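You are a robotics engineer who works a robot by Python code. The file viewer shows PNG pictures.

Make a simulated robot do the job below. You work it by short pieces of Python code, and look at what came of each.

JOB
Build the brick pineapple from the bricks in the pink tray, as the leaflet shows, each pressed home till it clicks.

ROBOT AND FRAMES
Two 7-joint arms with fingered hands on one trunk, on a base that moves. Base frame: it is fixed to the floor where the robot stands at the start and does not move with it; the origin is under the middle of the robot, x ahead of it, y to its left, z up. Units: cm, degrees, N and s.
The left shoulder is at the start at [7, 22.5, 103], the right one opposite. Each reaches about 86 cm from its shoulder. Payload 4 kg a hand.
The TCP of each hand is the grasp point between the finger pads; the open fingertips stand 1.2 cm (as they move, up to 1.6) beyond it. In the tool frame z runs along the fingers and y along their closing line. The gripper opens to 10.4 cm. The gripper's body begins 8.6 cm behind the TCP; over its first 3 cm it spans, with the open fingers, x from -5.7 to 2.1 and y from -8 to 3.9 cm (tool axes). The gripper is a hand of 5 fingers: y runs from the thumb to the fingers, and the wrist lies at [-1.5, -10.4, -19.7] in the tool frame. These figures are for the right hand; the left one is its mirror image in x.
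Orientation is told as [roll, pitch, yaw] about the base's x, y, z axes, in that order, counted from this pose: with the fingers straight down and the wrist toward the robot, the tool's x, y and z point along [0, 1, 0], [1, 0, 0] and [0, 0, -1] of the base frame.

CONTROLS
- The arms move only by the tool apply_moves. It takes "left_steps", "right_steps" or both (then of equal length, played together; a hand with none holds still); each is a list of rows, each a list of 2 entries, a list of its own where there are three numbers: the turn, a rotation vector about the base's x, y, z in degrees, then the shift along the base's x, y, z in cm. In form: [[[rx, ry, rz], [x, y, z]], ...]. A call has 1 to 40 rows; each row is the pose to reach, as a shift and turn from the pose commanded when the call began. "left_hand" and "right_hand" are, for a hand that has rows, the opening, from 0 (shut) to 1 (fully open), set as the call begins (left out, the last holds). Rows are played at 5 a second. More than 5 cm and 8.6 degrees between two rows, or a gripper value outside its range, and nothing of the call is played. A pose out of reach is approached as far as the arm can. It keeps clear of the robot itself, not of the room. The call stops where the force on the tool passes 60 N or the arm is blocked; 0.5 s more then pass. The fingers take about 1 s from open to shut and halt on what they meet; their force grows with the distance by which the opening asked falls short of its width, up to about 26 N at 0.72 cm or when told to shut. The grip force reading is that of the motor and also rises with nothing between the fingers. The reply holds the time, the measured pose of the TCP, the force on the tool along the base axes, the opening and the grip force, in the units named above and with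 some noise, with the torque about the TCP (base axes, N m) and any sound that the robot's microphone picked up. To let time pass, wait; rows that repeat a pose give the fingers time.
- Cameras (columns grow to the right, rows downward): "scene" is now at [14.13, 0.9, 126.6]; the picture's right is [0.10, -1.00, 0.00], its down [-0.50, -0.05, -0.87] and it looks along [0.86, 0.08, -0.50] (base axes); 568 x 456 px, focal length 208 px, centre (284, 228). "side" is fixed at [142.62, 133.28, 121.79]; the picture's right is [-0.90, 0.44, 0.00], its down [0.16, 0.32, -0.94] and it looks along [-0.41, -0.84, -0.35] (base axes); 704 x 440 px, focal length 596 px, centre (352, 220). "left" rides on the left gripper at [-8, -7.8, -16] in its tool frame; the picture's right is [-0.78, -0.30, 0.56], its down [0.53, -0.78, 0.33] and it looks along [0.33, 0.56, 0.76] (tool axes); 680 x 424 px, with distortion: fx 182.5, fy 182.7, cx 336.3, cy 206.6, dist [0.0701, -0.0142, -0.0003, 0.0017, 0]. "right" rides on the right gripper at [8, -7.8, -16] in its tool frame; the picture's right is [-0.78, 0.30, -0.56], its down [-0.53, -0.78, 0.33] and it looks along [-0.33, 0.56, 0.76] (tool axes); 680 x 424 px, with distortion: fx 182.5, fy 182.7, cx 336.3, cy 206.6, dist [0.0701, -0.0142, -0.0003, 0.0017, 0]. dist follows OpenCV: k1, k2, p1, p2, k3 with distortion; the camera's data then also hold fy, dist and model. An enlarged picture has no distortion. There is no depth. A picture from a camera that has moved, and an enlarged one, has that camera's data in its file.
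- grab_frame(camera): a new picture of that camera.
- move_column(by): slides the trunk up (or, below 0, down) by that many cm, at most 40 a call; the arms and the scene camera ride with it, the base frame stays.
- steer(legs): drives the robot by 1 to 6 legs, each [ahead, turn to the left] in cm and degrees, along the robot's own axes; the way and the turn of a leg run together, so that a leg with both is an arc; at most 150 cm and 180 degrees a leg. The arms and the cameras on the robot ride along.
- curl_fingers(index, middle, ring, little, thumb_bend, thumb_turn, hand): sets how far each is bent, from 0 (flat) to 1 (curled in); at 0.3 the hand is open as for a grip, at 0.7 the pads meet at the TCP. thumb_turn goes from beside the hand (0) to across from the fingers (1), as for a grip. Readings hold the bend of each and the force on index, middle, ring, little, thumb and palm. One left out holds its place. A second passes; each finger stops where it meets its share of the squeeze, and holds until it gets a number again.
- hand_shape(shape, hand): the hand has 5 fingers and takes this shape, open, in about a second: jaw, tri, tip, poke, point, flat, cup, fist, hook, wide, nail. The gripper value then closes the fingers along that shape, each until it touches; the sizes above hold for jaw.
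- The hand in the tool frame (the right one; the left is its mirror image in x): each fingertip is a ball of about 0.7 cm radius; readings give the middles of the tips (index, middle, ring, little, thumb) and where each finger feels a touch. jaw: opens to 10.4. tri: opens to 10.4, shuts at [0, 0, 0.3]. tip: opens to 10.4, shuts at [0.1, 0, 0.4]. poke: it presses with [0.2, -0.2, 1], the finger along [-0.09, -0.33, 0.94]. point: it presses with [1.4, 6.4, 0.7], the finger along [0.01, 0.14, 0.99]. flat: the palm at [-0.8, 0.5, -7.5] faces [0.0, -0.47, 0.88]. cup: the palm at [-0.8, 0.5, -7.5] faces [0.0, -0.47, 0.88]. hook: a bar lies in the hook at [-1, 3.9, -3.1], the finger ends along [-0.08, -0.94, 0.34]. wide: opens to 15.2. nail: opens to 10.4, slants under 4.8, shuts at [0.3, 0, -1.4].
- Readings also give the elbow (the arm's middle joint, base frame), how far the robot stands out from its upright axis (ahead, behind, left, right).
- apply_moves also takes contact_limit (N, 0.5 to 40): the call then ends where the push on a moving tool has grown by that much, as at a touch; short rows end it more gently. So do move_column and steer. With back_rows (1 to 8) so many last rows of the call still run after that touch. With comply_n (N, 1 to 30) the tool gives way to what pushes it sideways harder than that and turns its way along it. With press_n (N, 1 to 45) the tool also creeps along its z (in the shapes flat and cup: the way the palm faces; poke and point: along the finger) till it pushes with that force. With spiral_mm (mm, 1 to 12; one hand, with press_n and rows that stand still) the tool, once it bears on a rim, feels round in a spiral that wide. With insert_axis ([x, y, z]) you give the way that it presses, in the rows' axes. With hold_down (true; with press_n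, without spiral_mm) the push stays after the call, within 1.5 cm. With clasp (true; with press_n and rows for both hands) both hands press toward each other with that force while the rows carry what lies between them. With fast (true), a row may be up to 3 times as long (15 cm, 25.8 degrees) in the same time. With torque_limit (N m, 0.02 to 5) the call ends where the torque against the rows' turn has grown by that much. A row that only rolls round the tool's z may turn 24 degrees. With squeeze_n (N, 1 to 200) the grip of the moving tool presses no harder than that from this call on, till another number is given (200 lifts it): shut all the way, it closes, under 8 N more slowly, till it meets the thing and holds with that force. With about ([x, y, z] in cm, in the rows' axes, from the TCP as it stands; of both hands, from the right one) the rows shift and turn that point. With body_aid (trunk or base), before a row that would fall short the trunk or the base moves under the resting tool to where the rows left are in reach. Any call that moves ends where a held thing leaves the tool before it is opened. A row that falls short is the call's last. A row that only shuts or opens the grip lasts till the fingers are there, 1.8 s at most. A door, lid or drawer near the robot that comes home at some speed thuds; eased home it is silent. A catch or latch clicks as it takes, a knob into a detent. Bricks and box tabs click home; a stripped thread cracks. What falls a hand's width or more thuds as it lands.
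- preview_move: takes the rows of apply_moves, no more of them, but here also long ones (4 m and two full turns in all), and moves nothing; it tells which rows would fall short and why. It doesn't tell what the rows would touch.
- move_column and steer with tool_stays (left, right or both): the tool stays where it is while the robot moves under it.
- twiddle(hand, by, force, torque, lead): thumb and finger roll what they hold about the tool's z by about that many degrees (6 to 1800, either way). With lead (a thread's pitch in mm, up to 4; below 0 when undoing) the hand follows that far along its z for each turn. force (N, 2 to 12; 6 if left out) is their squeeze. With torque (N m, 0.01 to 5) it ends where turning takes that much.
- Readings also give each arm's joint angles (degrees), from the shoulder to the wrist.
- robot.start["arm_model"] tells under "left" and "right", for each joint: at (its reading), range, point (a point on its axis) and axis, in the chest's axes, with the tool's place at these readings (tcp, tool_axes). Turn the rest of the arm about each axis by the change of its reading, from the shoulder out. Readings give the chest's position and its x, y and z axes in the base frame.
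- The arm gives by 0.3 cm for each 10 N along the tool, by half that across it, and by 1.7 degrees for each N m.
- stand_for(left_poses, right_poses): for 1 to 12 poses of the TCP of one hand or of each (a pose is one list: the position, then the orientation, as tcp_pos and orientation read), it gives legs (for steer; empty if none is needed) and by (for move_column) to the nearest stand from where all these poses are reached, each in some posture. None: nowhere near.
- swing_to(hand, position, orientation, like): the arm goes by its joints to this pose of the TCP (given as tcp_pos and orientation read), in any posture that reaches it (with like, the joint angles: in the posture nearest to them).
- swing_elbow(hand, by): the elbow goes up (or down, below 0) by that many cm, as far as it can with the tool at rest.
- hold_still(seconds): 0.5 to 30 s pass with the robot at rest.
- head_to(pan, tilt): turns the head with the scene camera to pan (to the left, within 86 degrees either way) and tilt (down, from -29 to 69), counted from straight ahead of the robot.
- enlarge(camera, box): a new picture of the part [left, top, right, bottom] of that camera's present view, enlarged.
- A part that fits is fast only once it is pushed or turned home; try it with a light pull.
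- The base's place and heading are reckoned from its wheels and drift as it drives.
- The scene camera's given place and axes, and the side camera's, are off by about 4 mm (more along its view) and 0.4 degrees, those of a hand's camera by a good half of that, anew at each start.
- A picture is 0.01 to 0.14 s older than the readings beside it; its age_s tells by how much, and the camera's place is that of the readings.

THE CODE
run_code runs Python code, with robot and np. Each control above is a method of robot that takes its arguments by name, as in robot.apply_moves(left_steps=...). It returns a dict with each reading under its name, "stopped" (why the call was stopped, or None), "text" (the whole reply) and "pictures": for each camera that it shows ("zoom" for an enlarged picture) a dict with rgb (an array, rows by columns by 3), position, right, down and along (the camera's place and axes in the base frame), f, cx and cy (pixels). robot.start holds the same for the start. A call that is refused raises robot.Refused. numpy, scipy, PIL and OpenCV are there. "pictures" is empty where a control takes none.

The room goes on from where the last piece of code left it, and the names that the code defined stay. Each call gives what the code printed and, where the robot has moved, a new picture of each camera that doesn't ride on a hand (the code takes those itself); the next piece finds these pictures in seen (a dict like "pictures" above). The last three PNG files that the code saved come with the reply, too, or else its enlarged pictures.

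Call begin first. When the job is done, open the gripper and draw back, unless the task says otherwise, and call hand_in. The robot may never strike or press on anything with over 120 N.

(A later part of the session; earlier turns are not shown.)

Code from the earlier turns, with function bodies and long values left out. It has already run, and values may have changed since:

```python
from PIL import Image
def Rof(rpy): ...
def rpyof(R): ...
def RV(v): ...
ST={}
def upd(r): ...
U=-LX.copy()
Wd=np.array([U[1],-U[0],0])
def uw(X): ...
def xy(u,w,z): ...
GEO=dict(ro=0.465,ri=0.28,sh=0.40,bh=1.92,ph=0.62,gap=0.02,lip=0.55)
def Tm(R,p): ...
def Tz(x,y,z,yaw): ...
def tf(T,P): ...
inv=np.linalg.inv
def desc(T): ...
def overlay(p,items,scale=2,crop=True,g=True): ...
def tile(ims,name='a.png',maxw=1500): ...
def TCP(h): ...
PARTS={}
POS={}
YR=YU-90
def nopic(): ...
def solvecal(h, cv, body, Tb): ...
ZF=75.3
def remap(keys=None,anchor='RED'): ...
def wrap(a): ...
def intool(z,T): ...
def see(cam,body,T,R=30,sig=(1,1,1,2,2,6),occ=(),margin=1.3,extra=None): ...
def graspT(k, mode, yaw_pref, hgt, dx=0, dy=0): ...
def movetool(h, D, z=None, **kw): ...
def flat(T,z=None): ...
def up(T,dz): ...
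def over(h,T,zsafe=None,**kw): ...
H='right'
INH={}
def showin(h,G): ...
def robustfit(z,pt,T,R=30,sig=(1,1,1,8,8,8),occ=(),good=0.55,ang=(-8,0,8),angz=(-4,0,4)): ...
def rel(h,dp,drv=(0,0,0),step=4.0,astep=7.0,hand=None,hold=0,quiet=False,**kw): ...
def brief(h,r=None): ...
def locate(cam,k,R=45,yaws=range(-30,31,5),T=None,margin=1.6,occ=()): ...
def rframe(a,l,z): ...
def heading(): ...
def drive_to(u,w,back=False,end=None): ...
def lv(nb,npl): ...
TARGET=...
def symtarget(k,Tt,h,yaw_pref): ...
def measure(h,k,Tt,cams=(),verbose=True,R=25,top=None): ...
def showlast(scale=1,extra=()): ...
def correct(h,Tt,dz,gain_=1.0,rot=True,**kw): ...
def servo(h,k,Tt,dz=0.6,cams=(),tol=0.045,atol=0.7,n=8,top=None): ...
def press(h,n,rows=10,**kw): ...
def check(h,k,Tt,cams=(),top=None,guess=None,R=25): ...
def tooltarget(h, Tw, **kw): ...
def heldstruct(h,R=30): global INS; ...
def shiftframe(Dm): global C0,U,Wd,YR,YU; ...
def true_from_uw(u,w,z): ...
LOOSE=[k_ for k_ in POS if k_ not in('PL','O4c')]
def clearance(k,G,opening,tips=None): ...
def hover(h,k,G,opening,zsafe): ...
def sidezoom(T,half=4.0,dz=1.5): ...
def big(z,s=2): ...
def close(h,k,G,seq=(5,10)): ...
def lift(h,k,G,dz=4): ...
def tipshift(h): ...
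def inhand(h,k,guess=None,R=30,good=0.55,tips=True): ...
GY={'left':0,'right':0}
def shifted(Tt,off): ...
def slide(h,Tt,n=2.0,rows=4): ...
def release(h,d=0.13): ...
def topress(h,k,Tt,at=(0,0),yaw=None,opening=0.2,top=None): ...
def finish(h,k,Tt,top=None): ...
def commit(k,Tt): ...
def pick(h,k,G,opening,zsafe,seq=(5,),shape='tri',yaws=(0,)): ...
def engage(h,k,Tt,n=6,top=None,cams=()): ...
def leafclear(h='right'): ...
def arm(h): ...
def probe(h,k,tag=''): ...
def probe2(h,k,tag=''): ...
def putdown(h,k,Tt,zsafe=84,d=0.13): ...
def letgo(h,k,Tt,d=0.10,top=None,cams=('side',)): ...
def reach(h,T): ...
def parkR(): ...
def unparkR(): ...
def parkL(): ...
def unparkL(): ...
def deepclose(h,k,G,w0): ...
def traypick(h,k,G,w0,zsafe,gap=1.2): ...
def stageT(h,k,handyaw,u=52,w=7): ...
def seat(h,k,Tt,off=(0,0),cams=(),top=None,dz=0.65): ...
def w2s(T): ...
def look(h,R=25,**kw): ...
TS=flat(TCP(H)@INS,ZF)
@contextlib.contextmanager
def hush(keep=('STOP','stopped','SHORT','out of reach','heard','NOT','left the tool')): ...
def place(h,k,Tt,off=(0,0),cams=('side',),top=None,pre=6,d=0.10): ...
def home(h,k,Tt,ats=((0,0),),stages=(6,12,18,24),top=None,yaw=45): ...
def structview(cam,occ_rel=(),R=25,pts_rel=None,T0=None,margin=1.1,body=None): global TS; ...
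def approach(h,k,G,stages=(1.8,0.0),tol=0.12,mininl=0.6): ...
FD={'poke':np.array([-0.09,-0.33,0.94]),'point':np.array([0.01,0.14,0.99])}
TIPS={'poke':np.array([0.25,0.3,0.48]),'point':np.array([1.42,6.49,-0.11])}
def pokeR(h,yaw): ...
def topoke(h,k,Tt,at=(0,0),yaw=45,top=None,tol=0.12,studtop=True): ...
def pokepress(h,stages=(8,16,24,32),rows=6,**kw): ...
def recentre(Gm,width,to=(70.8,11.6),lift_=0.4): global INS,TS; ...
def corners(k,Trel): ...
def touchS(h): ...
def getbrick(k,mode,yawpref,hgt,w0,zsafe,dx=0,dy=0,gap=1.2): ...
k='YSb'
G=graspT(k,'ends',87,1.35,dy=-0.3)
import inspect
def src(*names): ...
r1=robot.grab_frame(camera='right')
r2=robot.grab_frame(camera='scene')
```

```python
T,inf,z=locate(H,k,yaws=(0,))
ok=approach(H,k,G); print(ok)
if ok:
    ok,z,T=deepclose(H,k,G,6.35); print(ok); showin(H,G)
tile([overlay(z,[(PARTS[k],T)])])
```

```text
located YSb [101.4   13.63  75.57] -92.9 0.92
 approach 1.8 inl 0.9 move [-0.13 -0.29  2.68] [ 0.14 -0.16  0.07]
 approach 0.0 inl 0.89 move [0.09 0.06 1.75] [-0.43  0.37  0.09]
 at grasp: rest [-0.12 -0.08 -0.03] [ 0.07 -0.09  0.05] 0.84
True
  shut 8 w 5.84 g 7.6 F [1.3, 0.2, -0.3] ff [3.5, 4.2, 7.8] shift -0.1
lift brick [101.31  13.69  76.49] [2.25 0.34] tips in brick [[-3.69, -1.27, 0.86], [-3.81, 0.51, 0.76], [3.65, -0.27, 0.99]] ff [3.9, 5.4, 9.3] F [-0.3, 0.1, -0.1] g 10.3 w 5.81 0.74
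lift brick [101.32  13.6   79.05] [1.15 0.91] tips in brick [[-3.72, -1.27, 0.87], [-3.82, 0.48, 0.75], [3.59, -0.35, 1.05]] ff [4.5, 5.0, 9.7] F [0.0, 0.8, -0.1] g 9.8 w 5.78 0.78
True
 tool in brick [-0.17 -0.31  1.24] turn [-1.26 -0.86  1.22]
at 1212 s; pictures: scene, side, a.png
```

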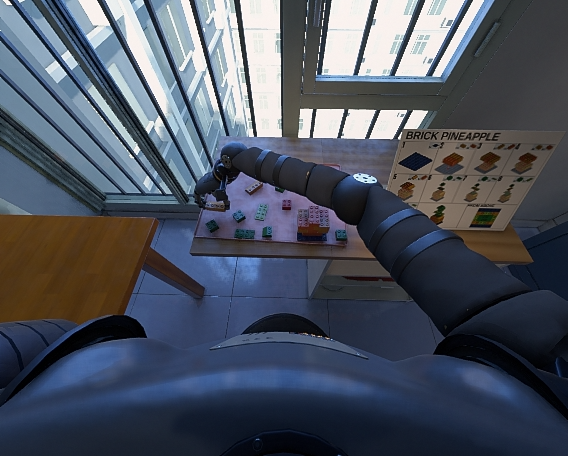

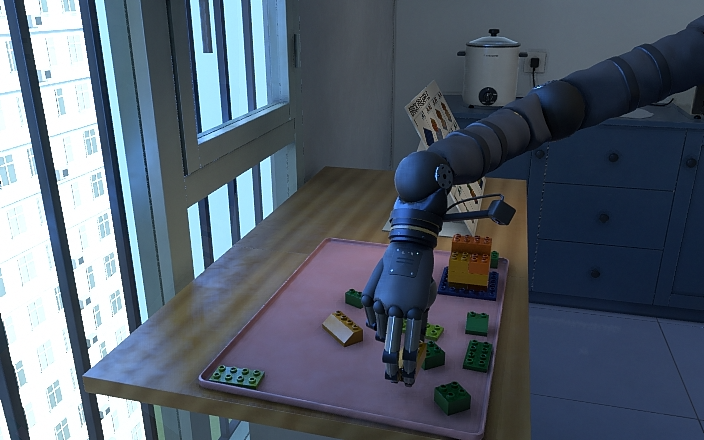

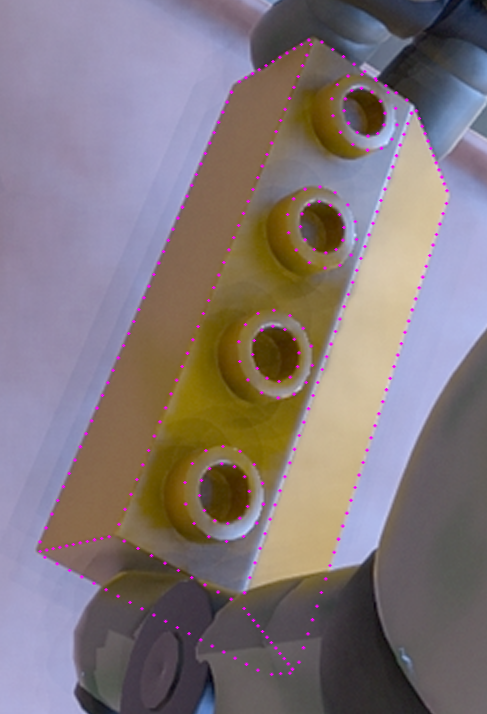

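```python
Tt=TARGET['S_5r']
Th=TS@up(Tt,3.2)@inv(INH[H]); print(wrap(rpyof(Th[:3,:3])[2]-YR), reach(H,Th))
over(H,TS@up(shifted(Tt,(0.3,0)),3.2)@inv(INH[H]),90); arm(H)
E=measure(H,k,Tt,('side',))
showlast()
```

```text
2.384047682110179 True
right tcp [66.64  9.44 86.26] yaw 2.3 q [73.2, 41.5, -93.0, 125.1, 35.3, -81.4, 87.0] elbow [ 33.83  -5.29 109.51] leaf 22.0
 err [-0.01  0.29  3.27  0.68 -0.36  0.38] hand only [-0.    0.29  3.27  0.76 -0.54  0.25] r:0.84/0.86 side:0.85 joint:0.85
at 1217 s; pictures: scene, side, a.png
```

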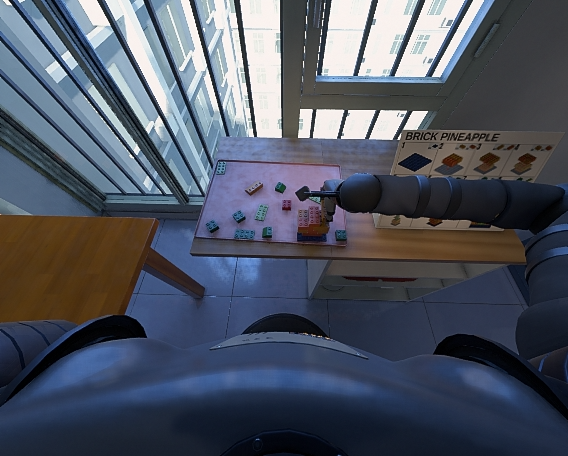

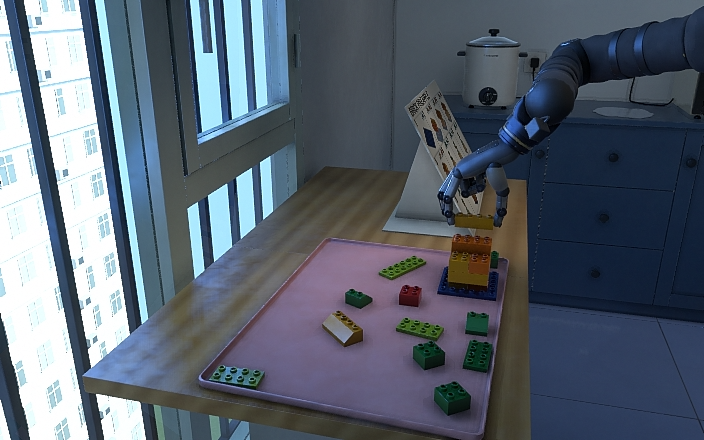

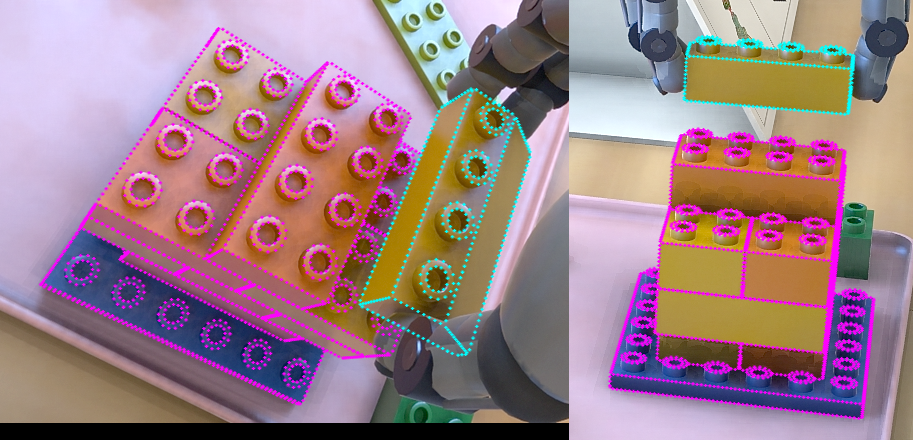

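```python
place(H,k,Tt,off=(0.3,0),cams=('side',))
showlast()
```

```text
engaged [-0.01  0.03  0.38  0.93  0.14  0.16]
 released [ 0.01  0.02  0.35  1.15 -0.02 -0.16] model [69.82  9.3  75.54]
at 1229 s; pictures: scene, side, a.png
```

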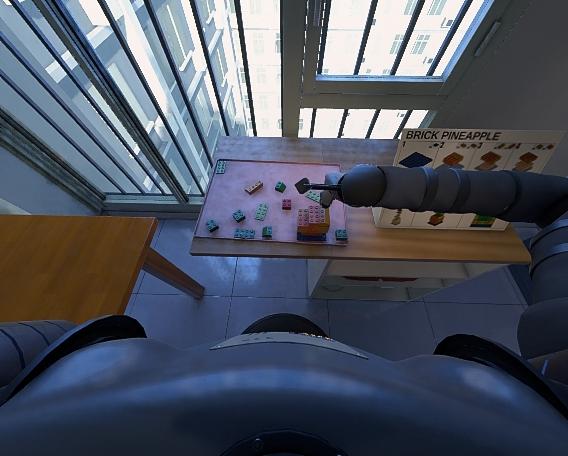

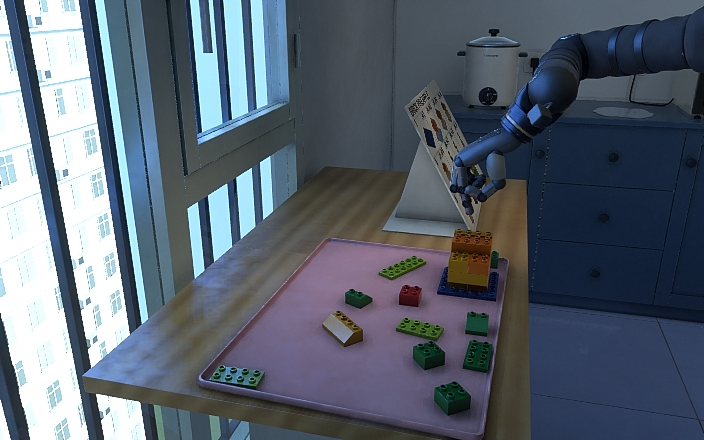

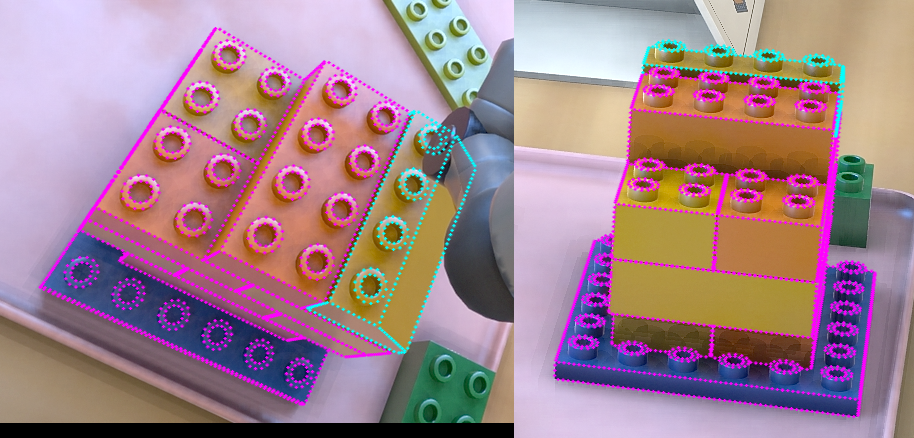

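```python
ck=home(H,k,Tt,ats=((-0.75,0),),stages=(8,16,24,30),yaw=0)
showlast()
```

```text
press 8 Fuw [0.25 0.45 7.2 ] tip [0.19, 0.1, 0.27] at [67.45  9.09 84.99] []
  press 16 Fuw [ 0.05  1.92 16.5 ] tip [0.26, 0.01, 0.24] at [67.44  9.01 84.79] []
  press 24 Fuw [-0.97  1.34 24.7 ] tip [0.26, -0.03, 0.33] at [67.65  9.17 84.59] []
  press 30 Fuw [-1.57 -0.77 29.1 ] tip [0.18, 0.18, 0.4] at [67.67  9.05 84.4 ] []
 pressed False [-0.    0.04  0.05  2.09  0.04  0.02]
NOT HOME
at 1241 s; pictures: scene, side, a.png
```

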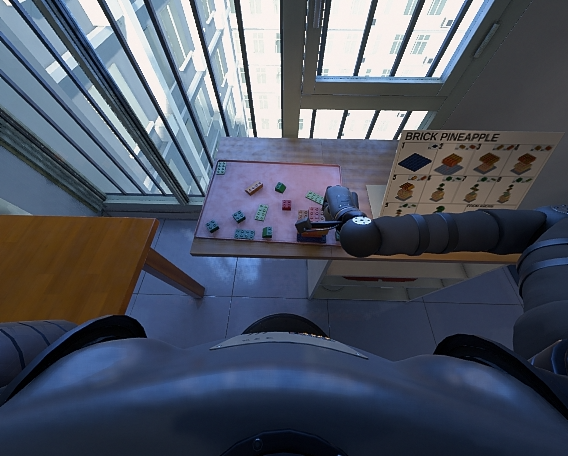

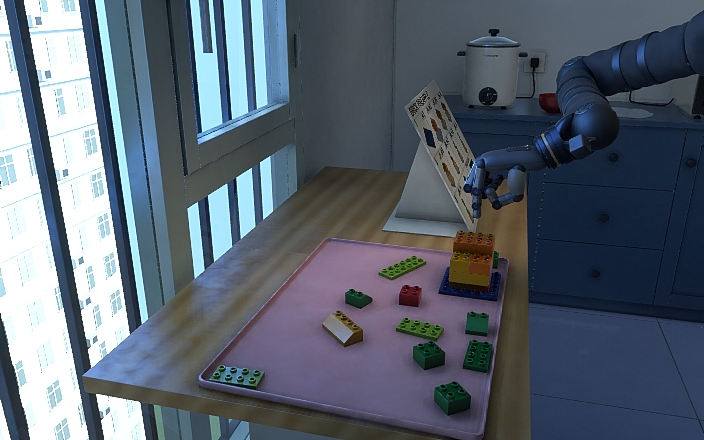

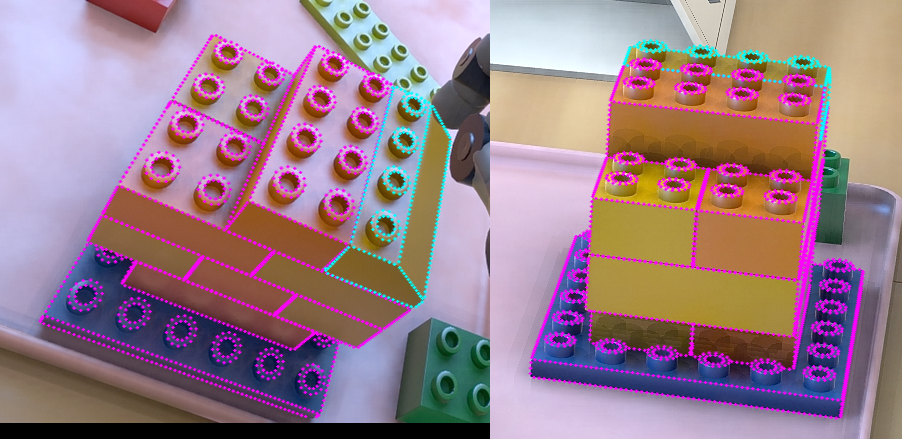

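```python
ck=home(H,k,Tt,ats=((0.05,0),),stages=(5,12,20,27,33),yaw=0)
showlast()
```

```text
press 5 Fuw [-0.15 -0.79  6.1 ] tip [0.21, 0.02, 0.32] at [66.57  8.64 84.39] []
  press 12 Fuw [-0.23 -1.51 12.4 ] tip [0.21, 0.02, 0.32] at [66.57  8.62 84.37] []
  press 20 Fuw [-1.59 -2.19 20.4 ] tip [0.21, 0.02, 0.32] at [66.57  8.64 84.37] []
  press 27 Fuw [-3.91 -2.46 26.9 ] tip [0.21, 0.02, 0.34] at [66.51  8.87 84.19] ['heard: click']
 pressed True [-0.01  0.03 -0.    0.32  0.03 -0.01]
model at [69.77  9.06 75.5 ] -0.7 ['PL', 'O4c', 'Y4c', 'O4b', 'Y4b', 'Y4a', 'Y3b', 'O3a', 'Y3a', 'O3b', 'O4a', 'YSb']
at 1254 s; pictures: scene, side, a.png
```

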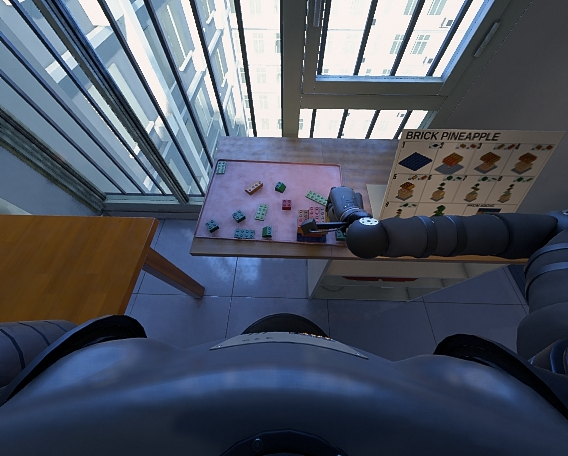

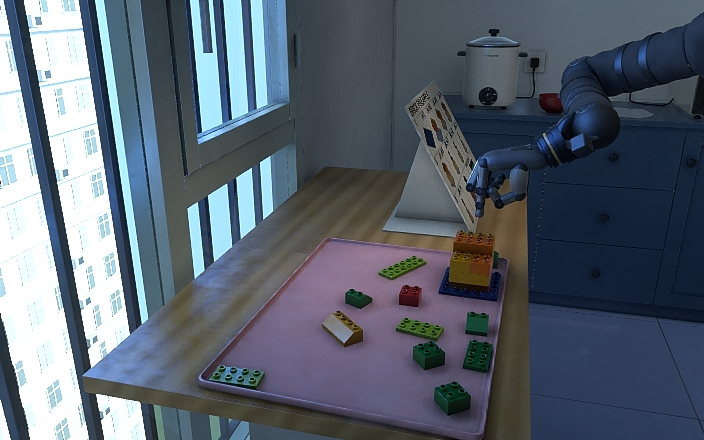

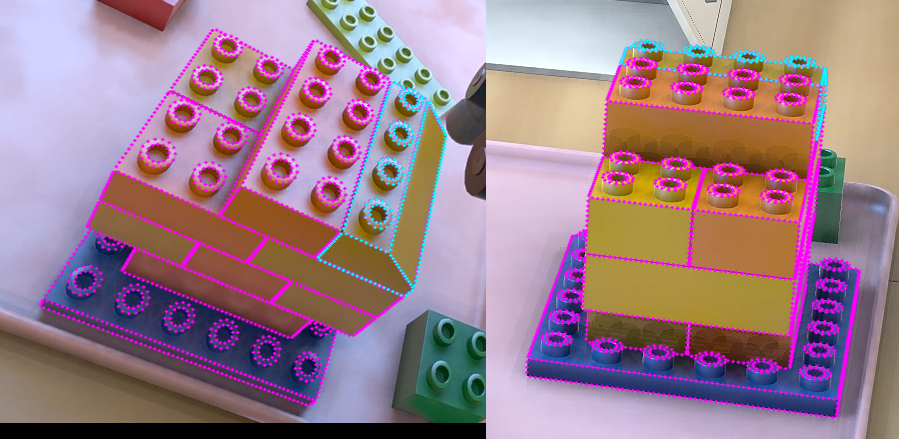

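```python
k='YSa'; print(uw(POS[k][:3,3]),wrap(desc(POS[k])[5]-YR))
G=graspT(k,'ends',-42,1.45,dy=-0.3); print(desc(G))
for h in ('left','right'):
    for yp in (-42,138):
        G_=graspT(k,'ends',yp,1.45,dy=-0.3); Th=TS@TARGET['S_5l']@G_
        print(h,yp,'pick',reach(h,POS[k]@G_),'place yaw',round(wrap(rpyof(Th[:3,:3])[2]-YR)),reach(h,Th),reach(h,up(Th,4)))
print(clearance(k,G,7.6))
print(TIPS,FD,GY,INH.keys())
nopic()
```

```text
[91.11 25.27 75.27] -41.65451967480351
[  0.    -0.3    1.45 180.     0.    90.  ]
left -42 pick True place yaw -1 False False
left 138 pick False place yaw 179 False False
right -42 pick False place yaw -1 True True
right 138 pick False place yaw 179 True True
[((5.91, 'GSa'), [88.5, 29.0]), ((4.27, 'GSa'), [87.2, 27.8]), ((6.22, 'L2'), [93.9, 21.7])]
{'poke': array([0.25, 0.3 , 0.48]), 'point': array([ 1.42,  6.49, -0.11])} {'poke': array([-0.09, -0.33,  0.94]), 'point': array([0.01, 0.14, 0.99])} {'left': np.float64(0.0), 'right': np.float64(3.6739403974420595e-17)} dict_keys(['right', 'left'])
at 1254 s; pictures: scene, side
```

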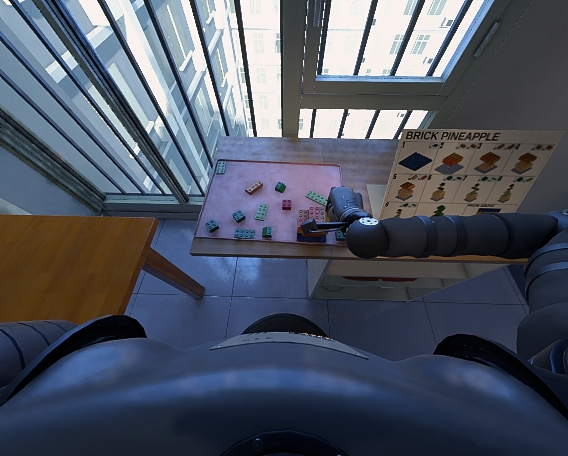

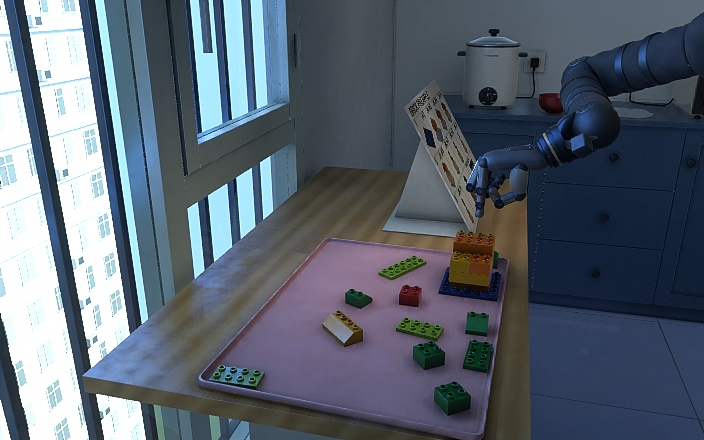

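```python
for (u_,w_) in ((91,25),(92,20),(97,22),(85,30),(78,28),(100,28),(105.6,35)):
    for h in ('left','right'):
        ok=[y for y in range(-100,111,10) if reach(h,Tm(Rof([0,0,YR+y]),xy(u_,w_,76.9)))]
        print((u_,w_),h,ok)
for j in LOOSE: print(j,uw(POS[j][:3,3]).round(1),round(wrap(desc(POS[j])[5]-YR),1))
nopic()
```

```text
(91, 25) left [-100, -90, -80, -70, -60, -50, -40, -30, -20, -10, 0, 10, 20, 30, 40, 50, 60, 70, 80, 90, 100, 110]
(91, 25) right [-10, 0, 10, 20, 30, 40, 50, 60, 70, 80]
(92, 20) left [-100, -90, -80, -70, -60, -50, -40, -30, -20, -10, 0, 10, 20, 30, 40, 50, 60, 70, 80, 90, 100, 110]
(92, 20) right [-20, -10, 0, 10, 20, 30, 40, 50, 60, 70, 80, 90, 100]
(97, 22) left [-100, -90, -80, -70, -60, -50, -40, -30, -20, -10, 0, 10, 20, 30, 40, 50, 60, 70, 80, 90, 100, 110]
(97, 22) right [20, 30, 40, 50, 60, 70]
(85, 30) left [-80, -70, -60, -50, -40, -30, -20, -10, 0, 10, 20, 30, 40, 50, 60, 70]
(85, 30) right [-20, -10, 0, 10, 20, 30, 40, 50, 60]
(78, 28) left [-90, -80, -70, -60, -50, -40, -30, -20, -10, 0, 10, 20, 30, 40, 50, 60]
(78, 28) right [-50, -40, -30, -20, -10, 0, 10, 20, 30, 40, 50, 60, 70, 80, 90]
(100, 28) left [-90, -80, -70, -60, -50, -40, -30, -20, -10, 0, 10, 20, 30, 40, 50, 60, 70, 80, 90, 100]
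(100, 28) right []
(105.6, 35) left [-40, -30, -20, -10, 0, 10, 20, 30, 40, 50, 60, 70]
(105.6, 35) right []
L1 [105.6  35.   75.3] -175.3
YSa [91.1 25.3 75.3] -41.7
GSa [81.1 25.6 75.3] 158.2
L6 [67.1 21.5 75.3] -119.0
RED [78.4 17.6 75.3] -88.8
L2 [87.1 14.5 75.3] 170.2
G1 [94.4 11.9 75.3] -139.2
G2 [102.7   7.6  75.3] -139.5
GP [91.7  5.5 75.3] -92.0
GSb [84.3  6.4 75.3] 1.6
G3 [60.3  6.5 75.3] -88.9
at 1254 s; pictures: scene, side
```

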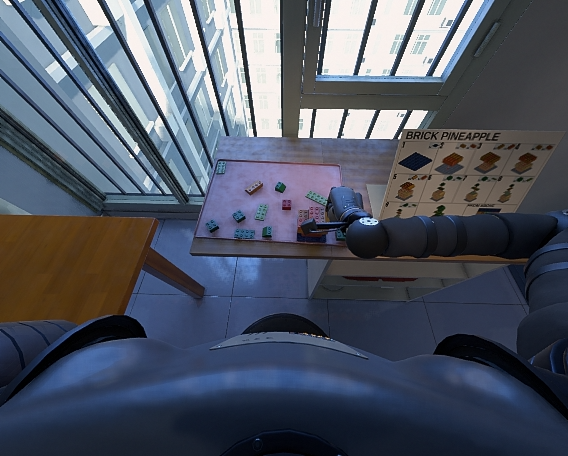

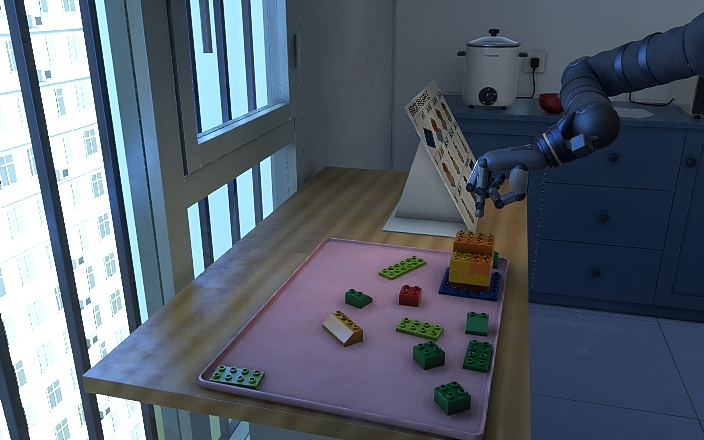

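```python
parkR(); unparkL()
h='left'; upd(robot.hand_shape(shape='tri',hand=h))
hover(h,k,G,7.6,88)
T,inf,z=locate(h,k,yaws=(-6,0,6))
tile([overlay(z,[(PARTS[k],T)])])
```

```text
right tcp [ 35.85  11.95 112.01] yaw -0.2 q [92.8, 81.4, -65.6, 109.7, 81.7, -83.0, 27.9] elbow [ 21.91 -23.27 117.96] leaf 25.1
left tcp [101.99  16.14  92.15] yaw -9.7 q [90.5, 63.9, -100.6, 115.8, 56.3, -55.5, 53.7] elbow [128.12 -14.21 117.16] leaf 52.1
left tcp [90.96 25.2  81.13] yaw -41.7 q [80.8, 37.8, -103.9, 80.6, 83.1, -32.6, 4.3] elbow [117.68  -3.85 111.66] leaf 43.9
 located YSa [91.24 25.43 75.59] -41.6 0.89
at 1267 s; pictures: scene, side, a.png
```

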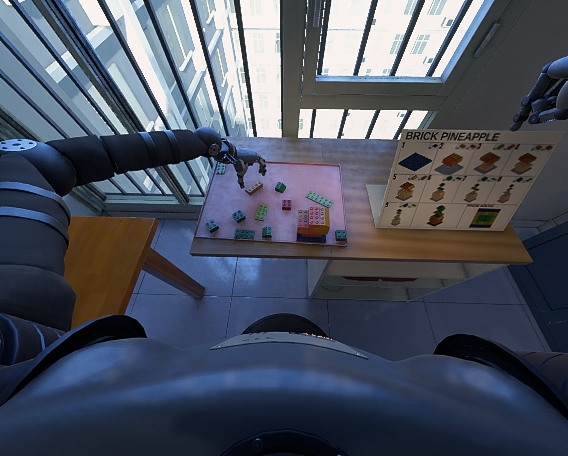

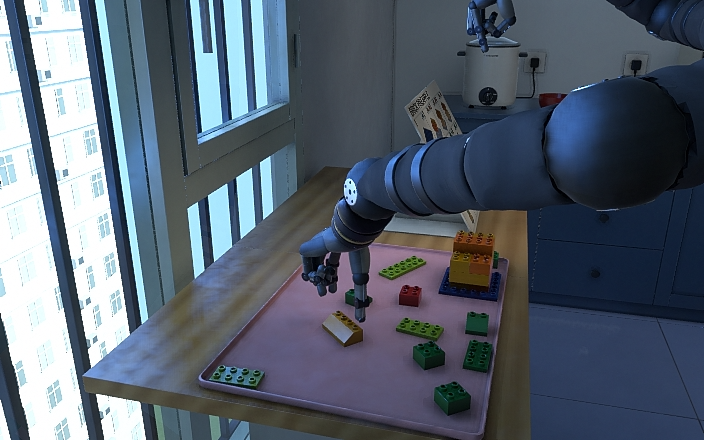

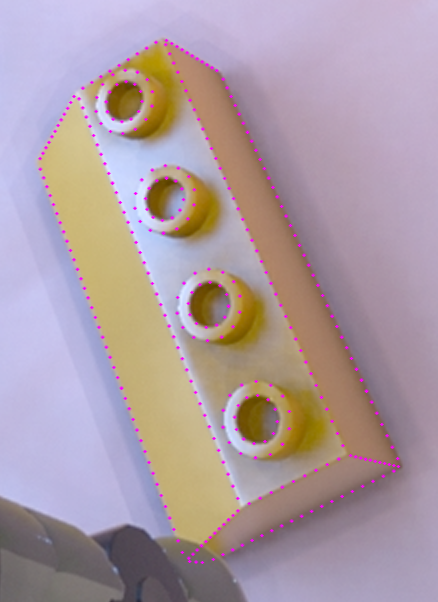

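```python
ok=approach(h,k,G); assert ok
ok,z,T=deepclose(h,k,G,6.35); print(ok); showin(h,G); assert ok
Ts=stageT(h,k,22,u=91,w=24); Ts[2,3]=ZF
T,inf,z=putdown(h,k,Ts,zsafe=80)
tile([overlay(z,[(PARTS[k],T)])])
```

```text
approach 1.8 inl 0.84 move [-0.06  0.03  2.27] [-0.05  0.26 -0.03]
 approach 0.0 inl 0.81 move [-0.03 -0.11  1.92] [ 0.37 -0.13  0.41]
 at grasp: rest [-0.03  0.   -0.04] [-0.33 -0.1  -0.08] 0.81
  shut 8 w 5.79 g 8.6 F [-0.2, -0.8, 0.0] ff [3.8, 4.0, 7.6] shift -0.2
lift brick [91.28 25.11 76.68] [0.48 0.4 ] tips in brick [[3.64, -1.18, 0.84], [3.77, 0.47, 0.85], [-3.63, -0.29, 0.91]] ff [4.5, 4.5, 9.0] F [0.3, 0.0, -0.2] g 10.3 w 5.74 0.77
lift brick [91.19 25.02 79.13] [0.55 0.16] tips in brick [[3.61, -1.19, 0.88], [3.74, 0.46, 0.89], [-3.66, -0.32, 0.96]] ff [4.6, 4.5, 9.2] F [-0.6, -0.5, -0.2] g 9.8 w 5.74 0.79
True
 tool in brick [ 0.26 -0.32  1.29] turn [-0.39  0.14  0.37]
t=1279.7 l uw=[90.82 24.35 76.91] F=[-0.5  0.6  0.8] T=[0.02 0.04 0.01] w=5.74 ff=[4.4, 4.9, 9.6]
   | stopped in row 6 (left hand): the force on the tool changed by as much as was asked
 bend [0.49, 0.49, 1.0, 1.0, 0.47, 1.0]
t=1280.9 l uw=[90.83 24.37 76.87] F=[-0.1 -0.2 -0.3] T=[0.02 0.01 0.01] w=8.38 ff=[0.0, 0.2, 0.0]
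 tips [[-0.59, 4.44, 0.45], [1.01, 5.12, 0.36], [2.5, -0.33, -6.64], [3.67, -0.47, -6.97], [0.4, -5.28, 0.31]] fingers
 located YSa [91.39 24.38 75.43] 20.2 0.92
at 1282 s; pictures: scene, side, a.png
```

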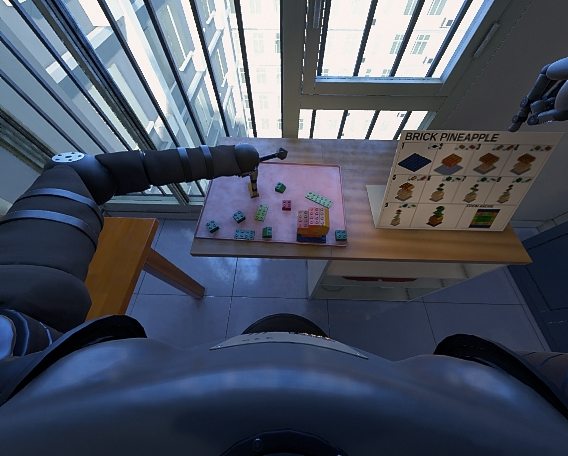

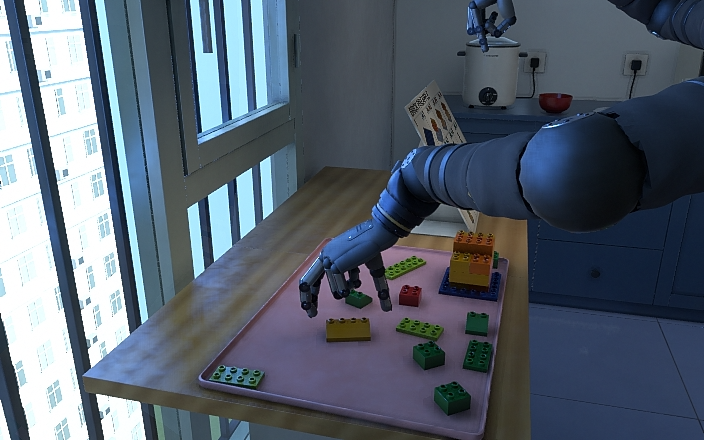

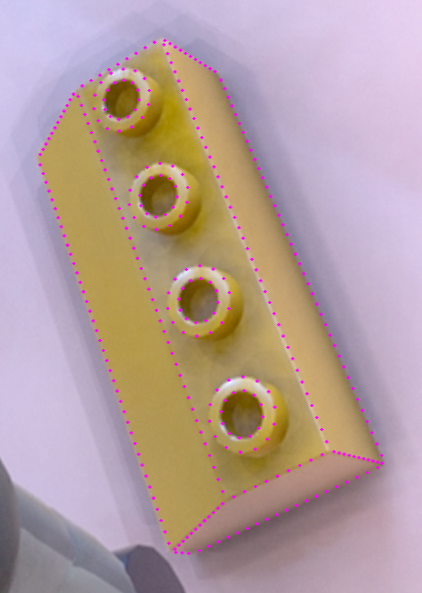

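```python
def tipover(h,k,at,yaw,zsafe,hz=2.0):
    pt=PARTS[k]; tip=TIPS['poke']*[1 if h=='right' else -1,1,1]
    Rw=pokeR(h,YR+yaw); c=tf(POS[k],[at[0],at[1],pt.h+0.7+hz+1.5]); Tw=Tm(Rw,c-Rw@tip)
    print('reach',reach(h,Tw),reach(h,up(Tw,-hz-1.5)))
    over(h,Tw,zsafe); arm(h)
    T,inf,z=locate(h,k,yaws=(-6,0,6)); return T,inf,z
h='left'; k='L1'
rel(h,[0,0,4],quiet=True); upd(robot.hand_shape(shape='poke',hand=h))
print(uw(tf(POS[k],[1.6,0,0])),uw(tf(POS[k],[-1.6,0,0])))
at=(1.6,0) if uw(tf(POS[k],[1.6,0,0]))[1]<35 else (-1.6,0)
for yaw in (-30,-10,0,20):
    Rw=pokeR(h,YR+yaw); print(yaw,[reach(h,Tm(Rw,xy(u_,w_,77))) for u_,w_ in ((105.5,33.4),(92,32.5),(80,32))])
T,inf,z=tipover(h,k,at,-10,85)
tile([overlay(z,[(PARTS[k],T)])])
```

```text
[105.45  33.41  75.27] [105.71  36.6   75.27]
-30 [True, True, True]
-10 [True, True, True]
0 [True, True, True]
20 [True, True, True]
reach True True
left tcp [105.89  33.17  80.28] yaw -9.3 q [69.6, 47.4, -96.9, 71.5, 35.2, -13.5, 59.8] elbow [122.16  -8.43 108.64] leaf 54.6
 located L1 [105.45  34.93  75.42] -175.4 0.76
at 1287 s; pictures: scene, side, a.png
```

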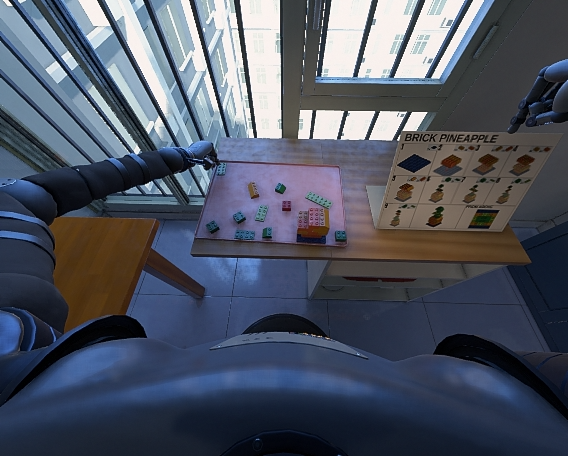

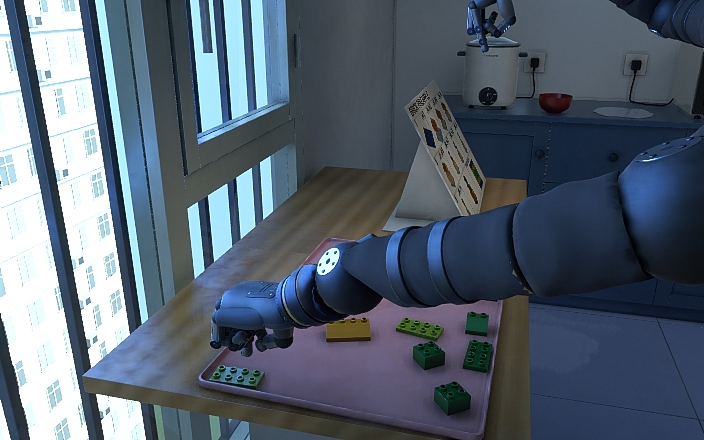

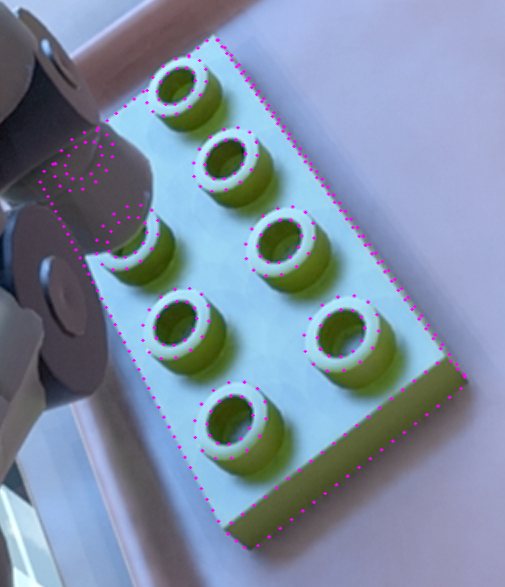

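```python
print([uw(tf(TCP(h),t)).round(1).tolist() for t in ST[h+'_fingertips']])
def tipdown(h,k,at):
    pt=PARTS[k]
    for hz in (1.2,0.7):
        T,inf,z=see(h,pt,POS[k],sig=(1,1,1,.5,.5,6)); 
        tipw=tf(z['tcp'],ST[h+'_fingertips'][0]); want=tf(flat(T),[at[0],at[1],pt.h+0.7+hz]); print(' tip move',want-tipw,inf['inl'])
        assert inf['inl']>0.5 and np.abs((want-tipw)[:2]).max()<1.2
        r=rel(h,want-tipw,step=0.8,hold=1,quiet=True,contact_limit=2)
    r=rel(h,[0,0,-1.0],step=0.1,contact_limit=1.5); return z,T
z,T=tipdown(h,k,at)
r=press(h,2,3)
print([uw(tf(TCP(h),t)).round(1).tolist() for t in ST[h+'_fingertips']])
T,inf,z=see(h,PARTS[k],POS[k],sig=(1,1,1,.5,.5,6)); print(tf(inv(T)@z['tcp'],ST[h+'_fingertips'][0]))
tile([overlay(z,[(PARTS[k],T)])])
```

```text
[[105.6, 33.2, 80.0], [107.6, 31.6, 84.5], [109.3, 31.2, 85.0], [110.6, 31.3, 85.5], [106.0, 31.6, 84.0]]
 tip move [ 0.07 -0.15 -1.91] 0.76
 tip move [ 0.15 -0.13 -0.54] 0.7
t=1291.6 l uw=[105.45  33.32  76.8 ] F=[ 0.  -1.2  0.7] T=[0.   0.05 0.02] w=0.0 ff=[0.8, 0.0, 0.0]
t=1292.4 l uw=[105.59  33.3   76.97] F=[-0.6 -0.5  2.3] T=[ 0.    0.04 -0.02] w=0.0 ff=[2.0, 0.0, 0.0]
[[105.3, 33.2, 76.8], [107.3, 31.7, 81.2], [109.0, 31.3, 81.7], [110.2, 31.4, 82.2], [105.7, 31.7, 80.7]]
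[1.65 0.1  1.3 ]
at 1292 s; pictures: scene, side, a.png
```

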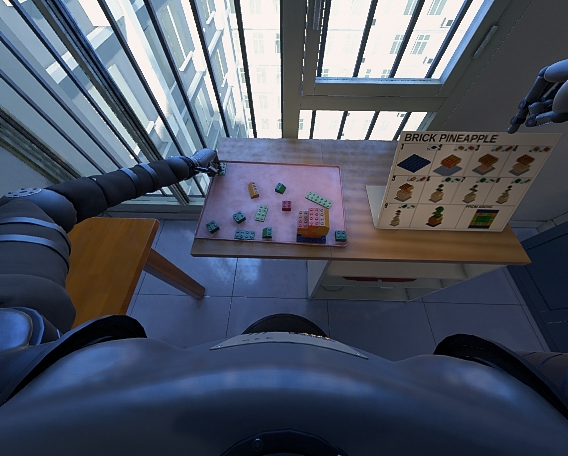

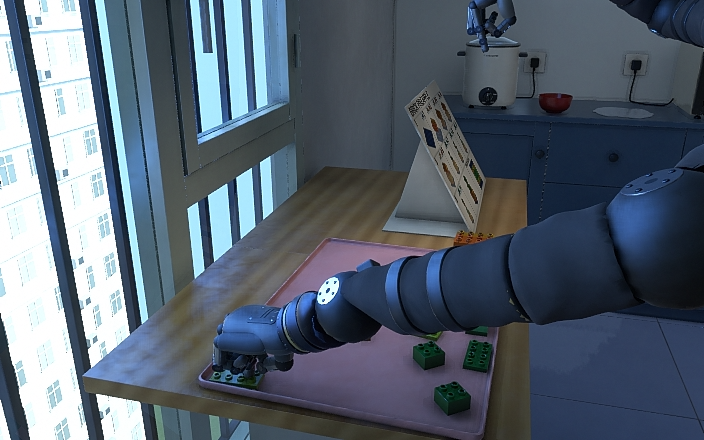

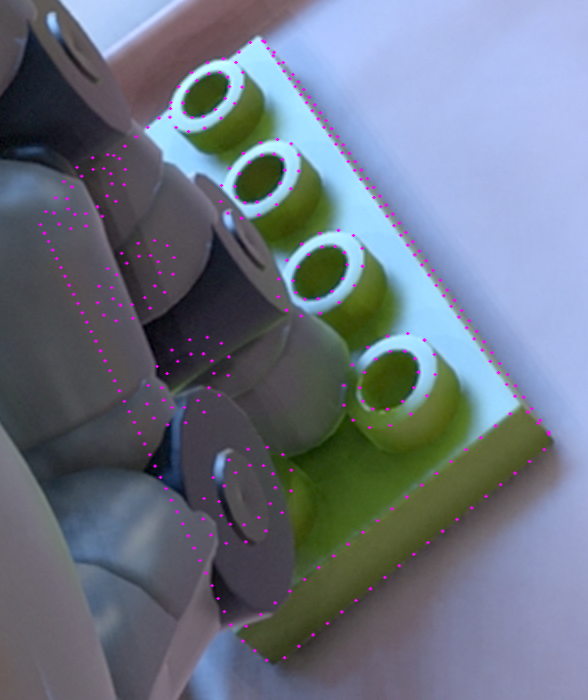

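```python
def drag(h,du,dw,n=1.8,step=0.6):
    d=du*U+dw*Wd; m=int(np.ceil(np.linalg.norm(d)/step))
    rows=[[[0,0,0],list(map(float,d*(i+1)/m))] for i in range(m)]; rows+=[rows[-1]]
    r=upd(robot.apply_moves(**{h+'_steps':rows},press_n=n)); brief(h,r); return r
r=drag(h,-3,-1.0,step=0.4)
r1=robot.grab_frame(camera='left'); a1=big(r1['pictures']['left'],1)
r=drag(h,-6,0)
r1=robot.grab_frame(camera='left'); a2=big(r1['pictures']['left'],1)
tile([a1,a2])
```

```text
t=1294.5 l uw=[102.56  32.36  76.86] F=[0.4 0.3 2.1] T=[ 0.02 -0.01  0.03] w=0.0 ff=[1.9, 0.1, 0.0]
t=1296.9 l uw=[96.53 32.38 76.78] F=[0.6 1.  1.8] T=[0.   0.01 0.02] w=0.0 ff=[3.0, 0.0, 0.0]
at 1297 s; pictures: scene, side, a.png
```

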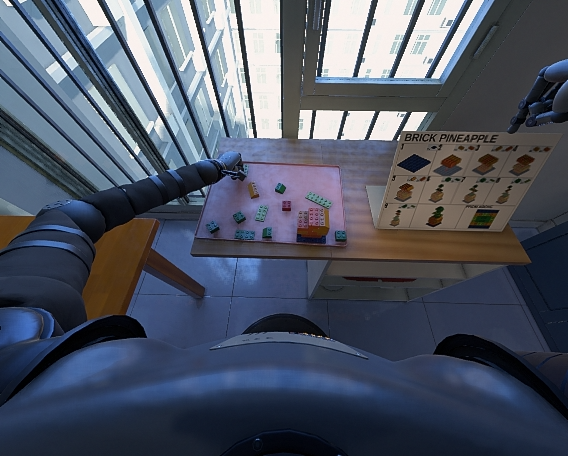

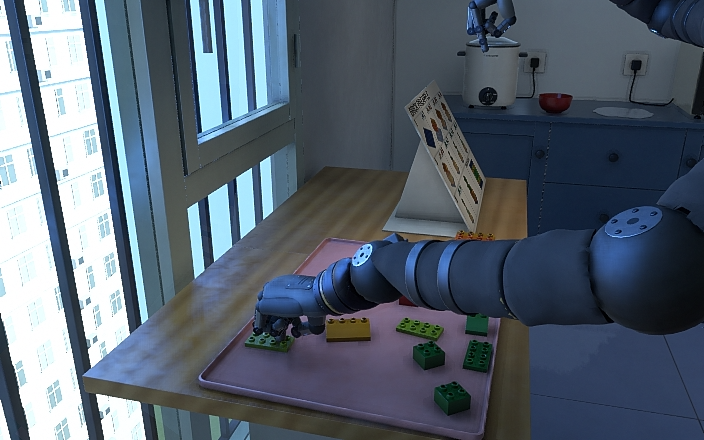

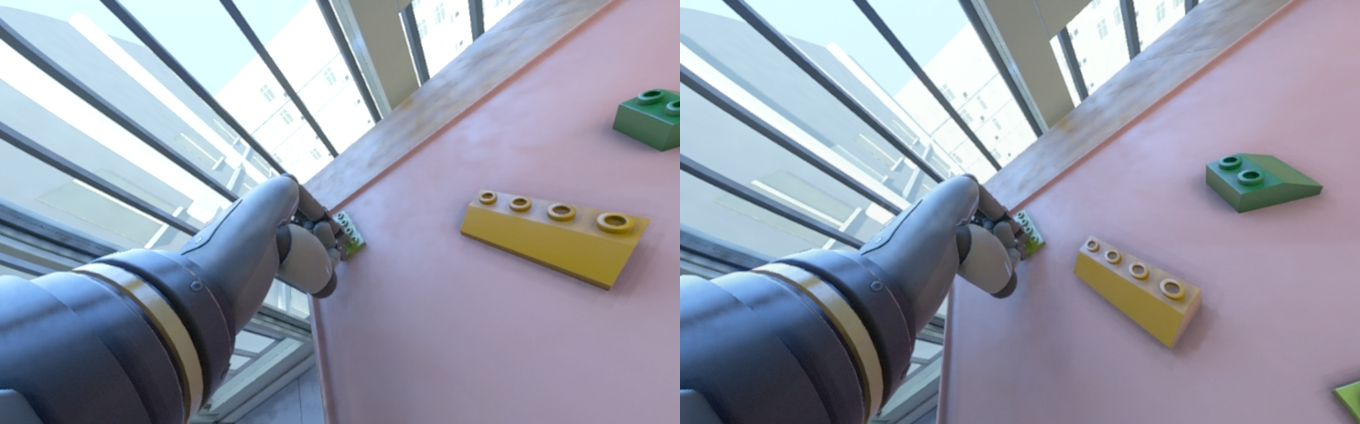

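```python
def dragturn(h,du,dw,dyaw,n=1.8,step=0.6,astep=3):
    d=du*U+dw*Wd; m=int(max(np.ceil(np.linalg.norm(d)/step),np.ceil(abs(dyaw)/astep)))
    rows=[[[0,0,float(dyaw*(i+1)/m)],list(map(float,d*(i+1)/m))] for i in range(m)]; rows+=[rows[-1]]
    ab=TCP(h)[:3,:3]@np.array(ST[h+'_fingertips'][0])
    pv=robot.preview_move(**{h+'_steps':rows}); print(pv['text'][:200])
    r=upd(robot.apply_moves(**{h+'_steps':rows},press_n=n,about=list(map(float,ab)))); brief(h,r); return r
r=dragturn(h,-10,0,0)
r=dragturn(h,-5.5,-0.5,-55)
tipw=tf(TCP(h),ST[h+'_fingertips'][0])
rel(h,[0,0,3.5],step=0.7,quiet=True)
Tn=Tz(0,0,0,desc(POS[k])[5]-55); Tn[:3,3]=tipw-Tn[:3,:3]@[1.6,0,0]; Tn[2,3]=POS[k][2,3]; POS[k]=Tn
T,inf,z=locate(h,k,yaws=range(-20,61,5),R=60)
tile([overlay(z,[(PARTS[k],T)])])
```

```text
every row is in reach
left fingertips at the last pose, as now bent (base frame): [[112.2, 62.7, 76.5], [111.9, 65.5, 81.0], [112.8, 66.9, 81.5], [113.6, 68.0, 82.0], [110.9, 64.3, 80.6]]
t=1300.8 l uw=[86.55 32.29 76.84] F=[-0.4  1.3  2. ] T=[0.04 0.   0.01] w=0.0 ff=[3.2, 0.0, 0.0]
every row is in reach
left fingertips at the last pose, as now bent (base frame): [[107.9, 59.0, 76.5], [109.9, 60.8, 81.0], [111.7, 60.9, 81.5], [113.0, 60.8, 82.0], [108.4, 60.9, 80.6]]
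t=1305.0 l uw=[81.16 32.27 76.83] F=[0.6 0.2 1.5] T=[-0.03 -0.02 -0.03] w=0.0 ff=[2.8, 0.1, 0.0]
 located L1 [79.9  33.79 75.33] 148.4 0.68
at 1306 s; pictures: scene, side, a.png
```

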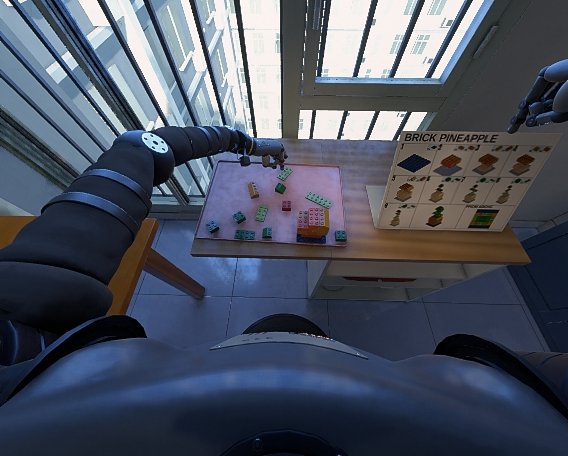

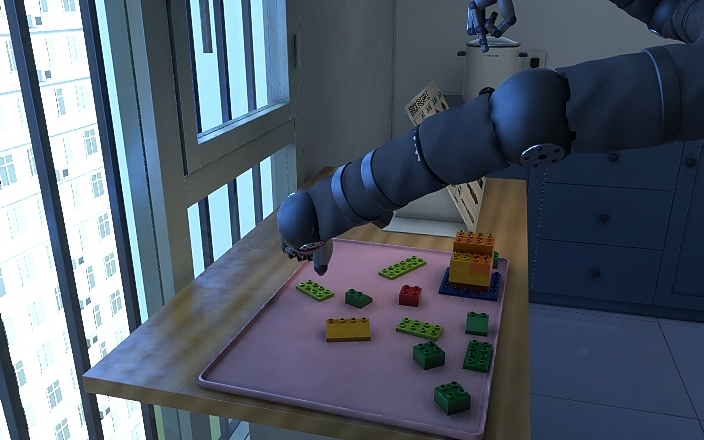

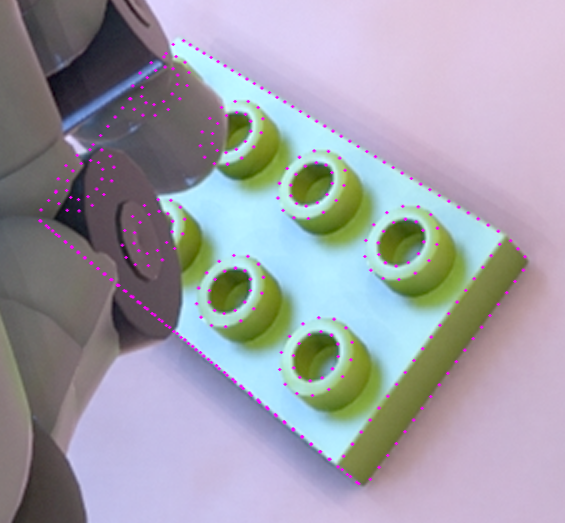

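```python
for (u_,w_) in ((79.9,33.8),(76,31),(74,30)):
    for zz in (77.5,82):
        ok=[y for y in range(-60,101,10) if reach('right',Tm(Rof([0,0,YR+y]),xy(u_,w_,zz)))]
        print((u_,w_,zz),ok)
    print(' poke',[y for y in range(-60,101,10) if reach('right',Tm(RV([0,0,YR+y-(YR-10)])@pokeR('left',YR-10),xy(u_,w_,79)))])
nopic()
```

```text
(79.9, 33.8, 77.5) [-20, -10, 0, 10, 20, 30, 40, 50]
(79.9, 33.8, 82) [-30, -20, -10, 0, 10, 20, 30, 40, 50, 60]
 poke [-20, -10, 0, 10, 20, 30, 40, 50, 60, 70]
(76, 31, 77.5) [-50, -40, -30, -20, -10, 0, 10, 20, 30, 40, 50, 60, 70]
(76, 31, 82) [-50, -40, -30, -20, -10, 0, 10, 20, 30, 40, 50, 60, 70, 80]
 poke [-40, -30, -20, -10, 0, 10, 20, 30, 40, 50, 60, 70, 80]
(74, 30, 77.5) [-60, -50, -40, -30, -20, -10, 0, 10, 20, 30, 40, 50, 60, 70, 80]
(74, 30, 82) [-60, -50, -40, -30, -20, -10, 0, 10, 20, 30, 40, 50, 60, 70, 80, 90]
 poke [-50, -40, -30, -20, -10, 0, 10, 20, 30, 40, 50, 60, 70, 80, 90]
at 1306 s; pictures: scene, side
```

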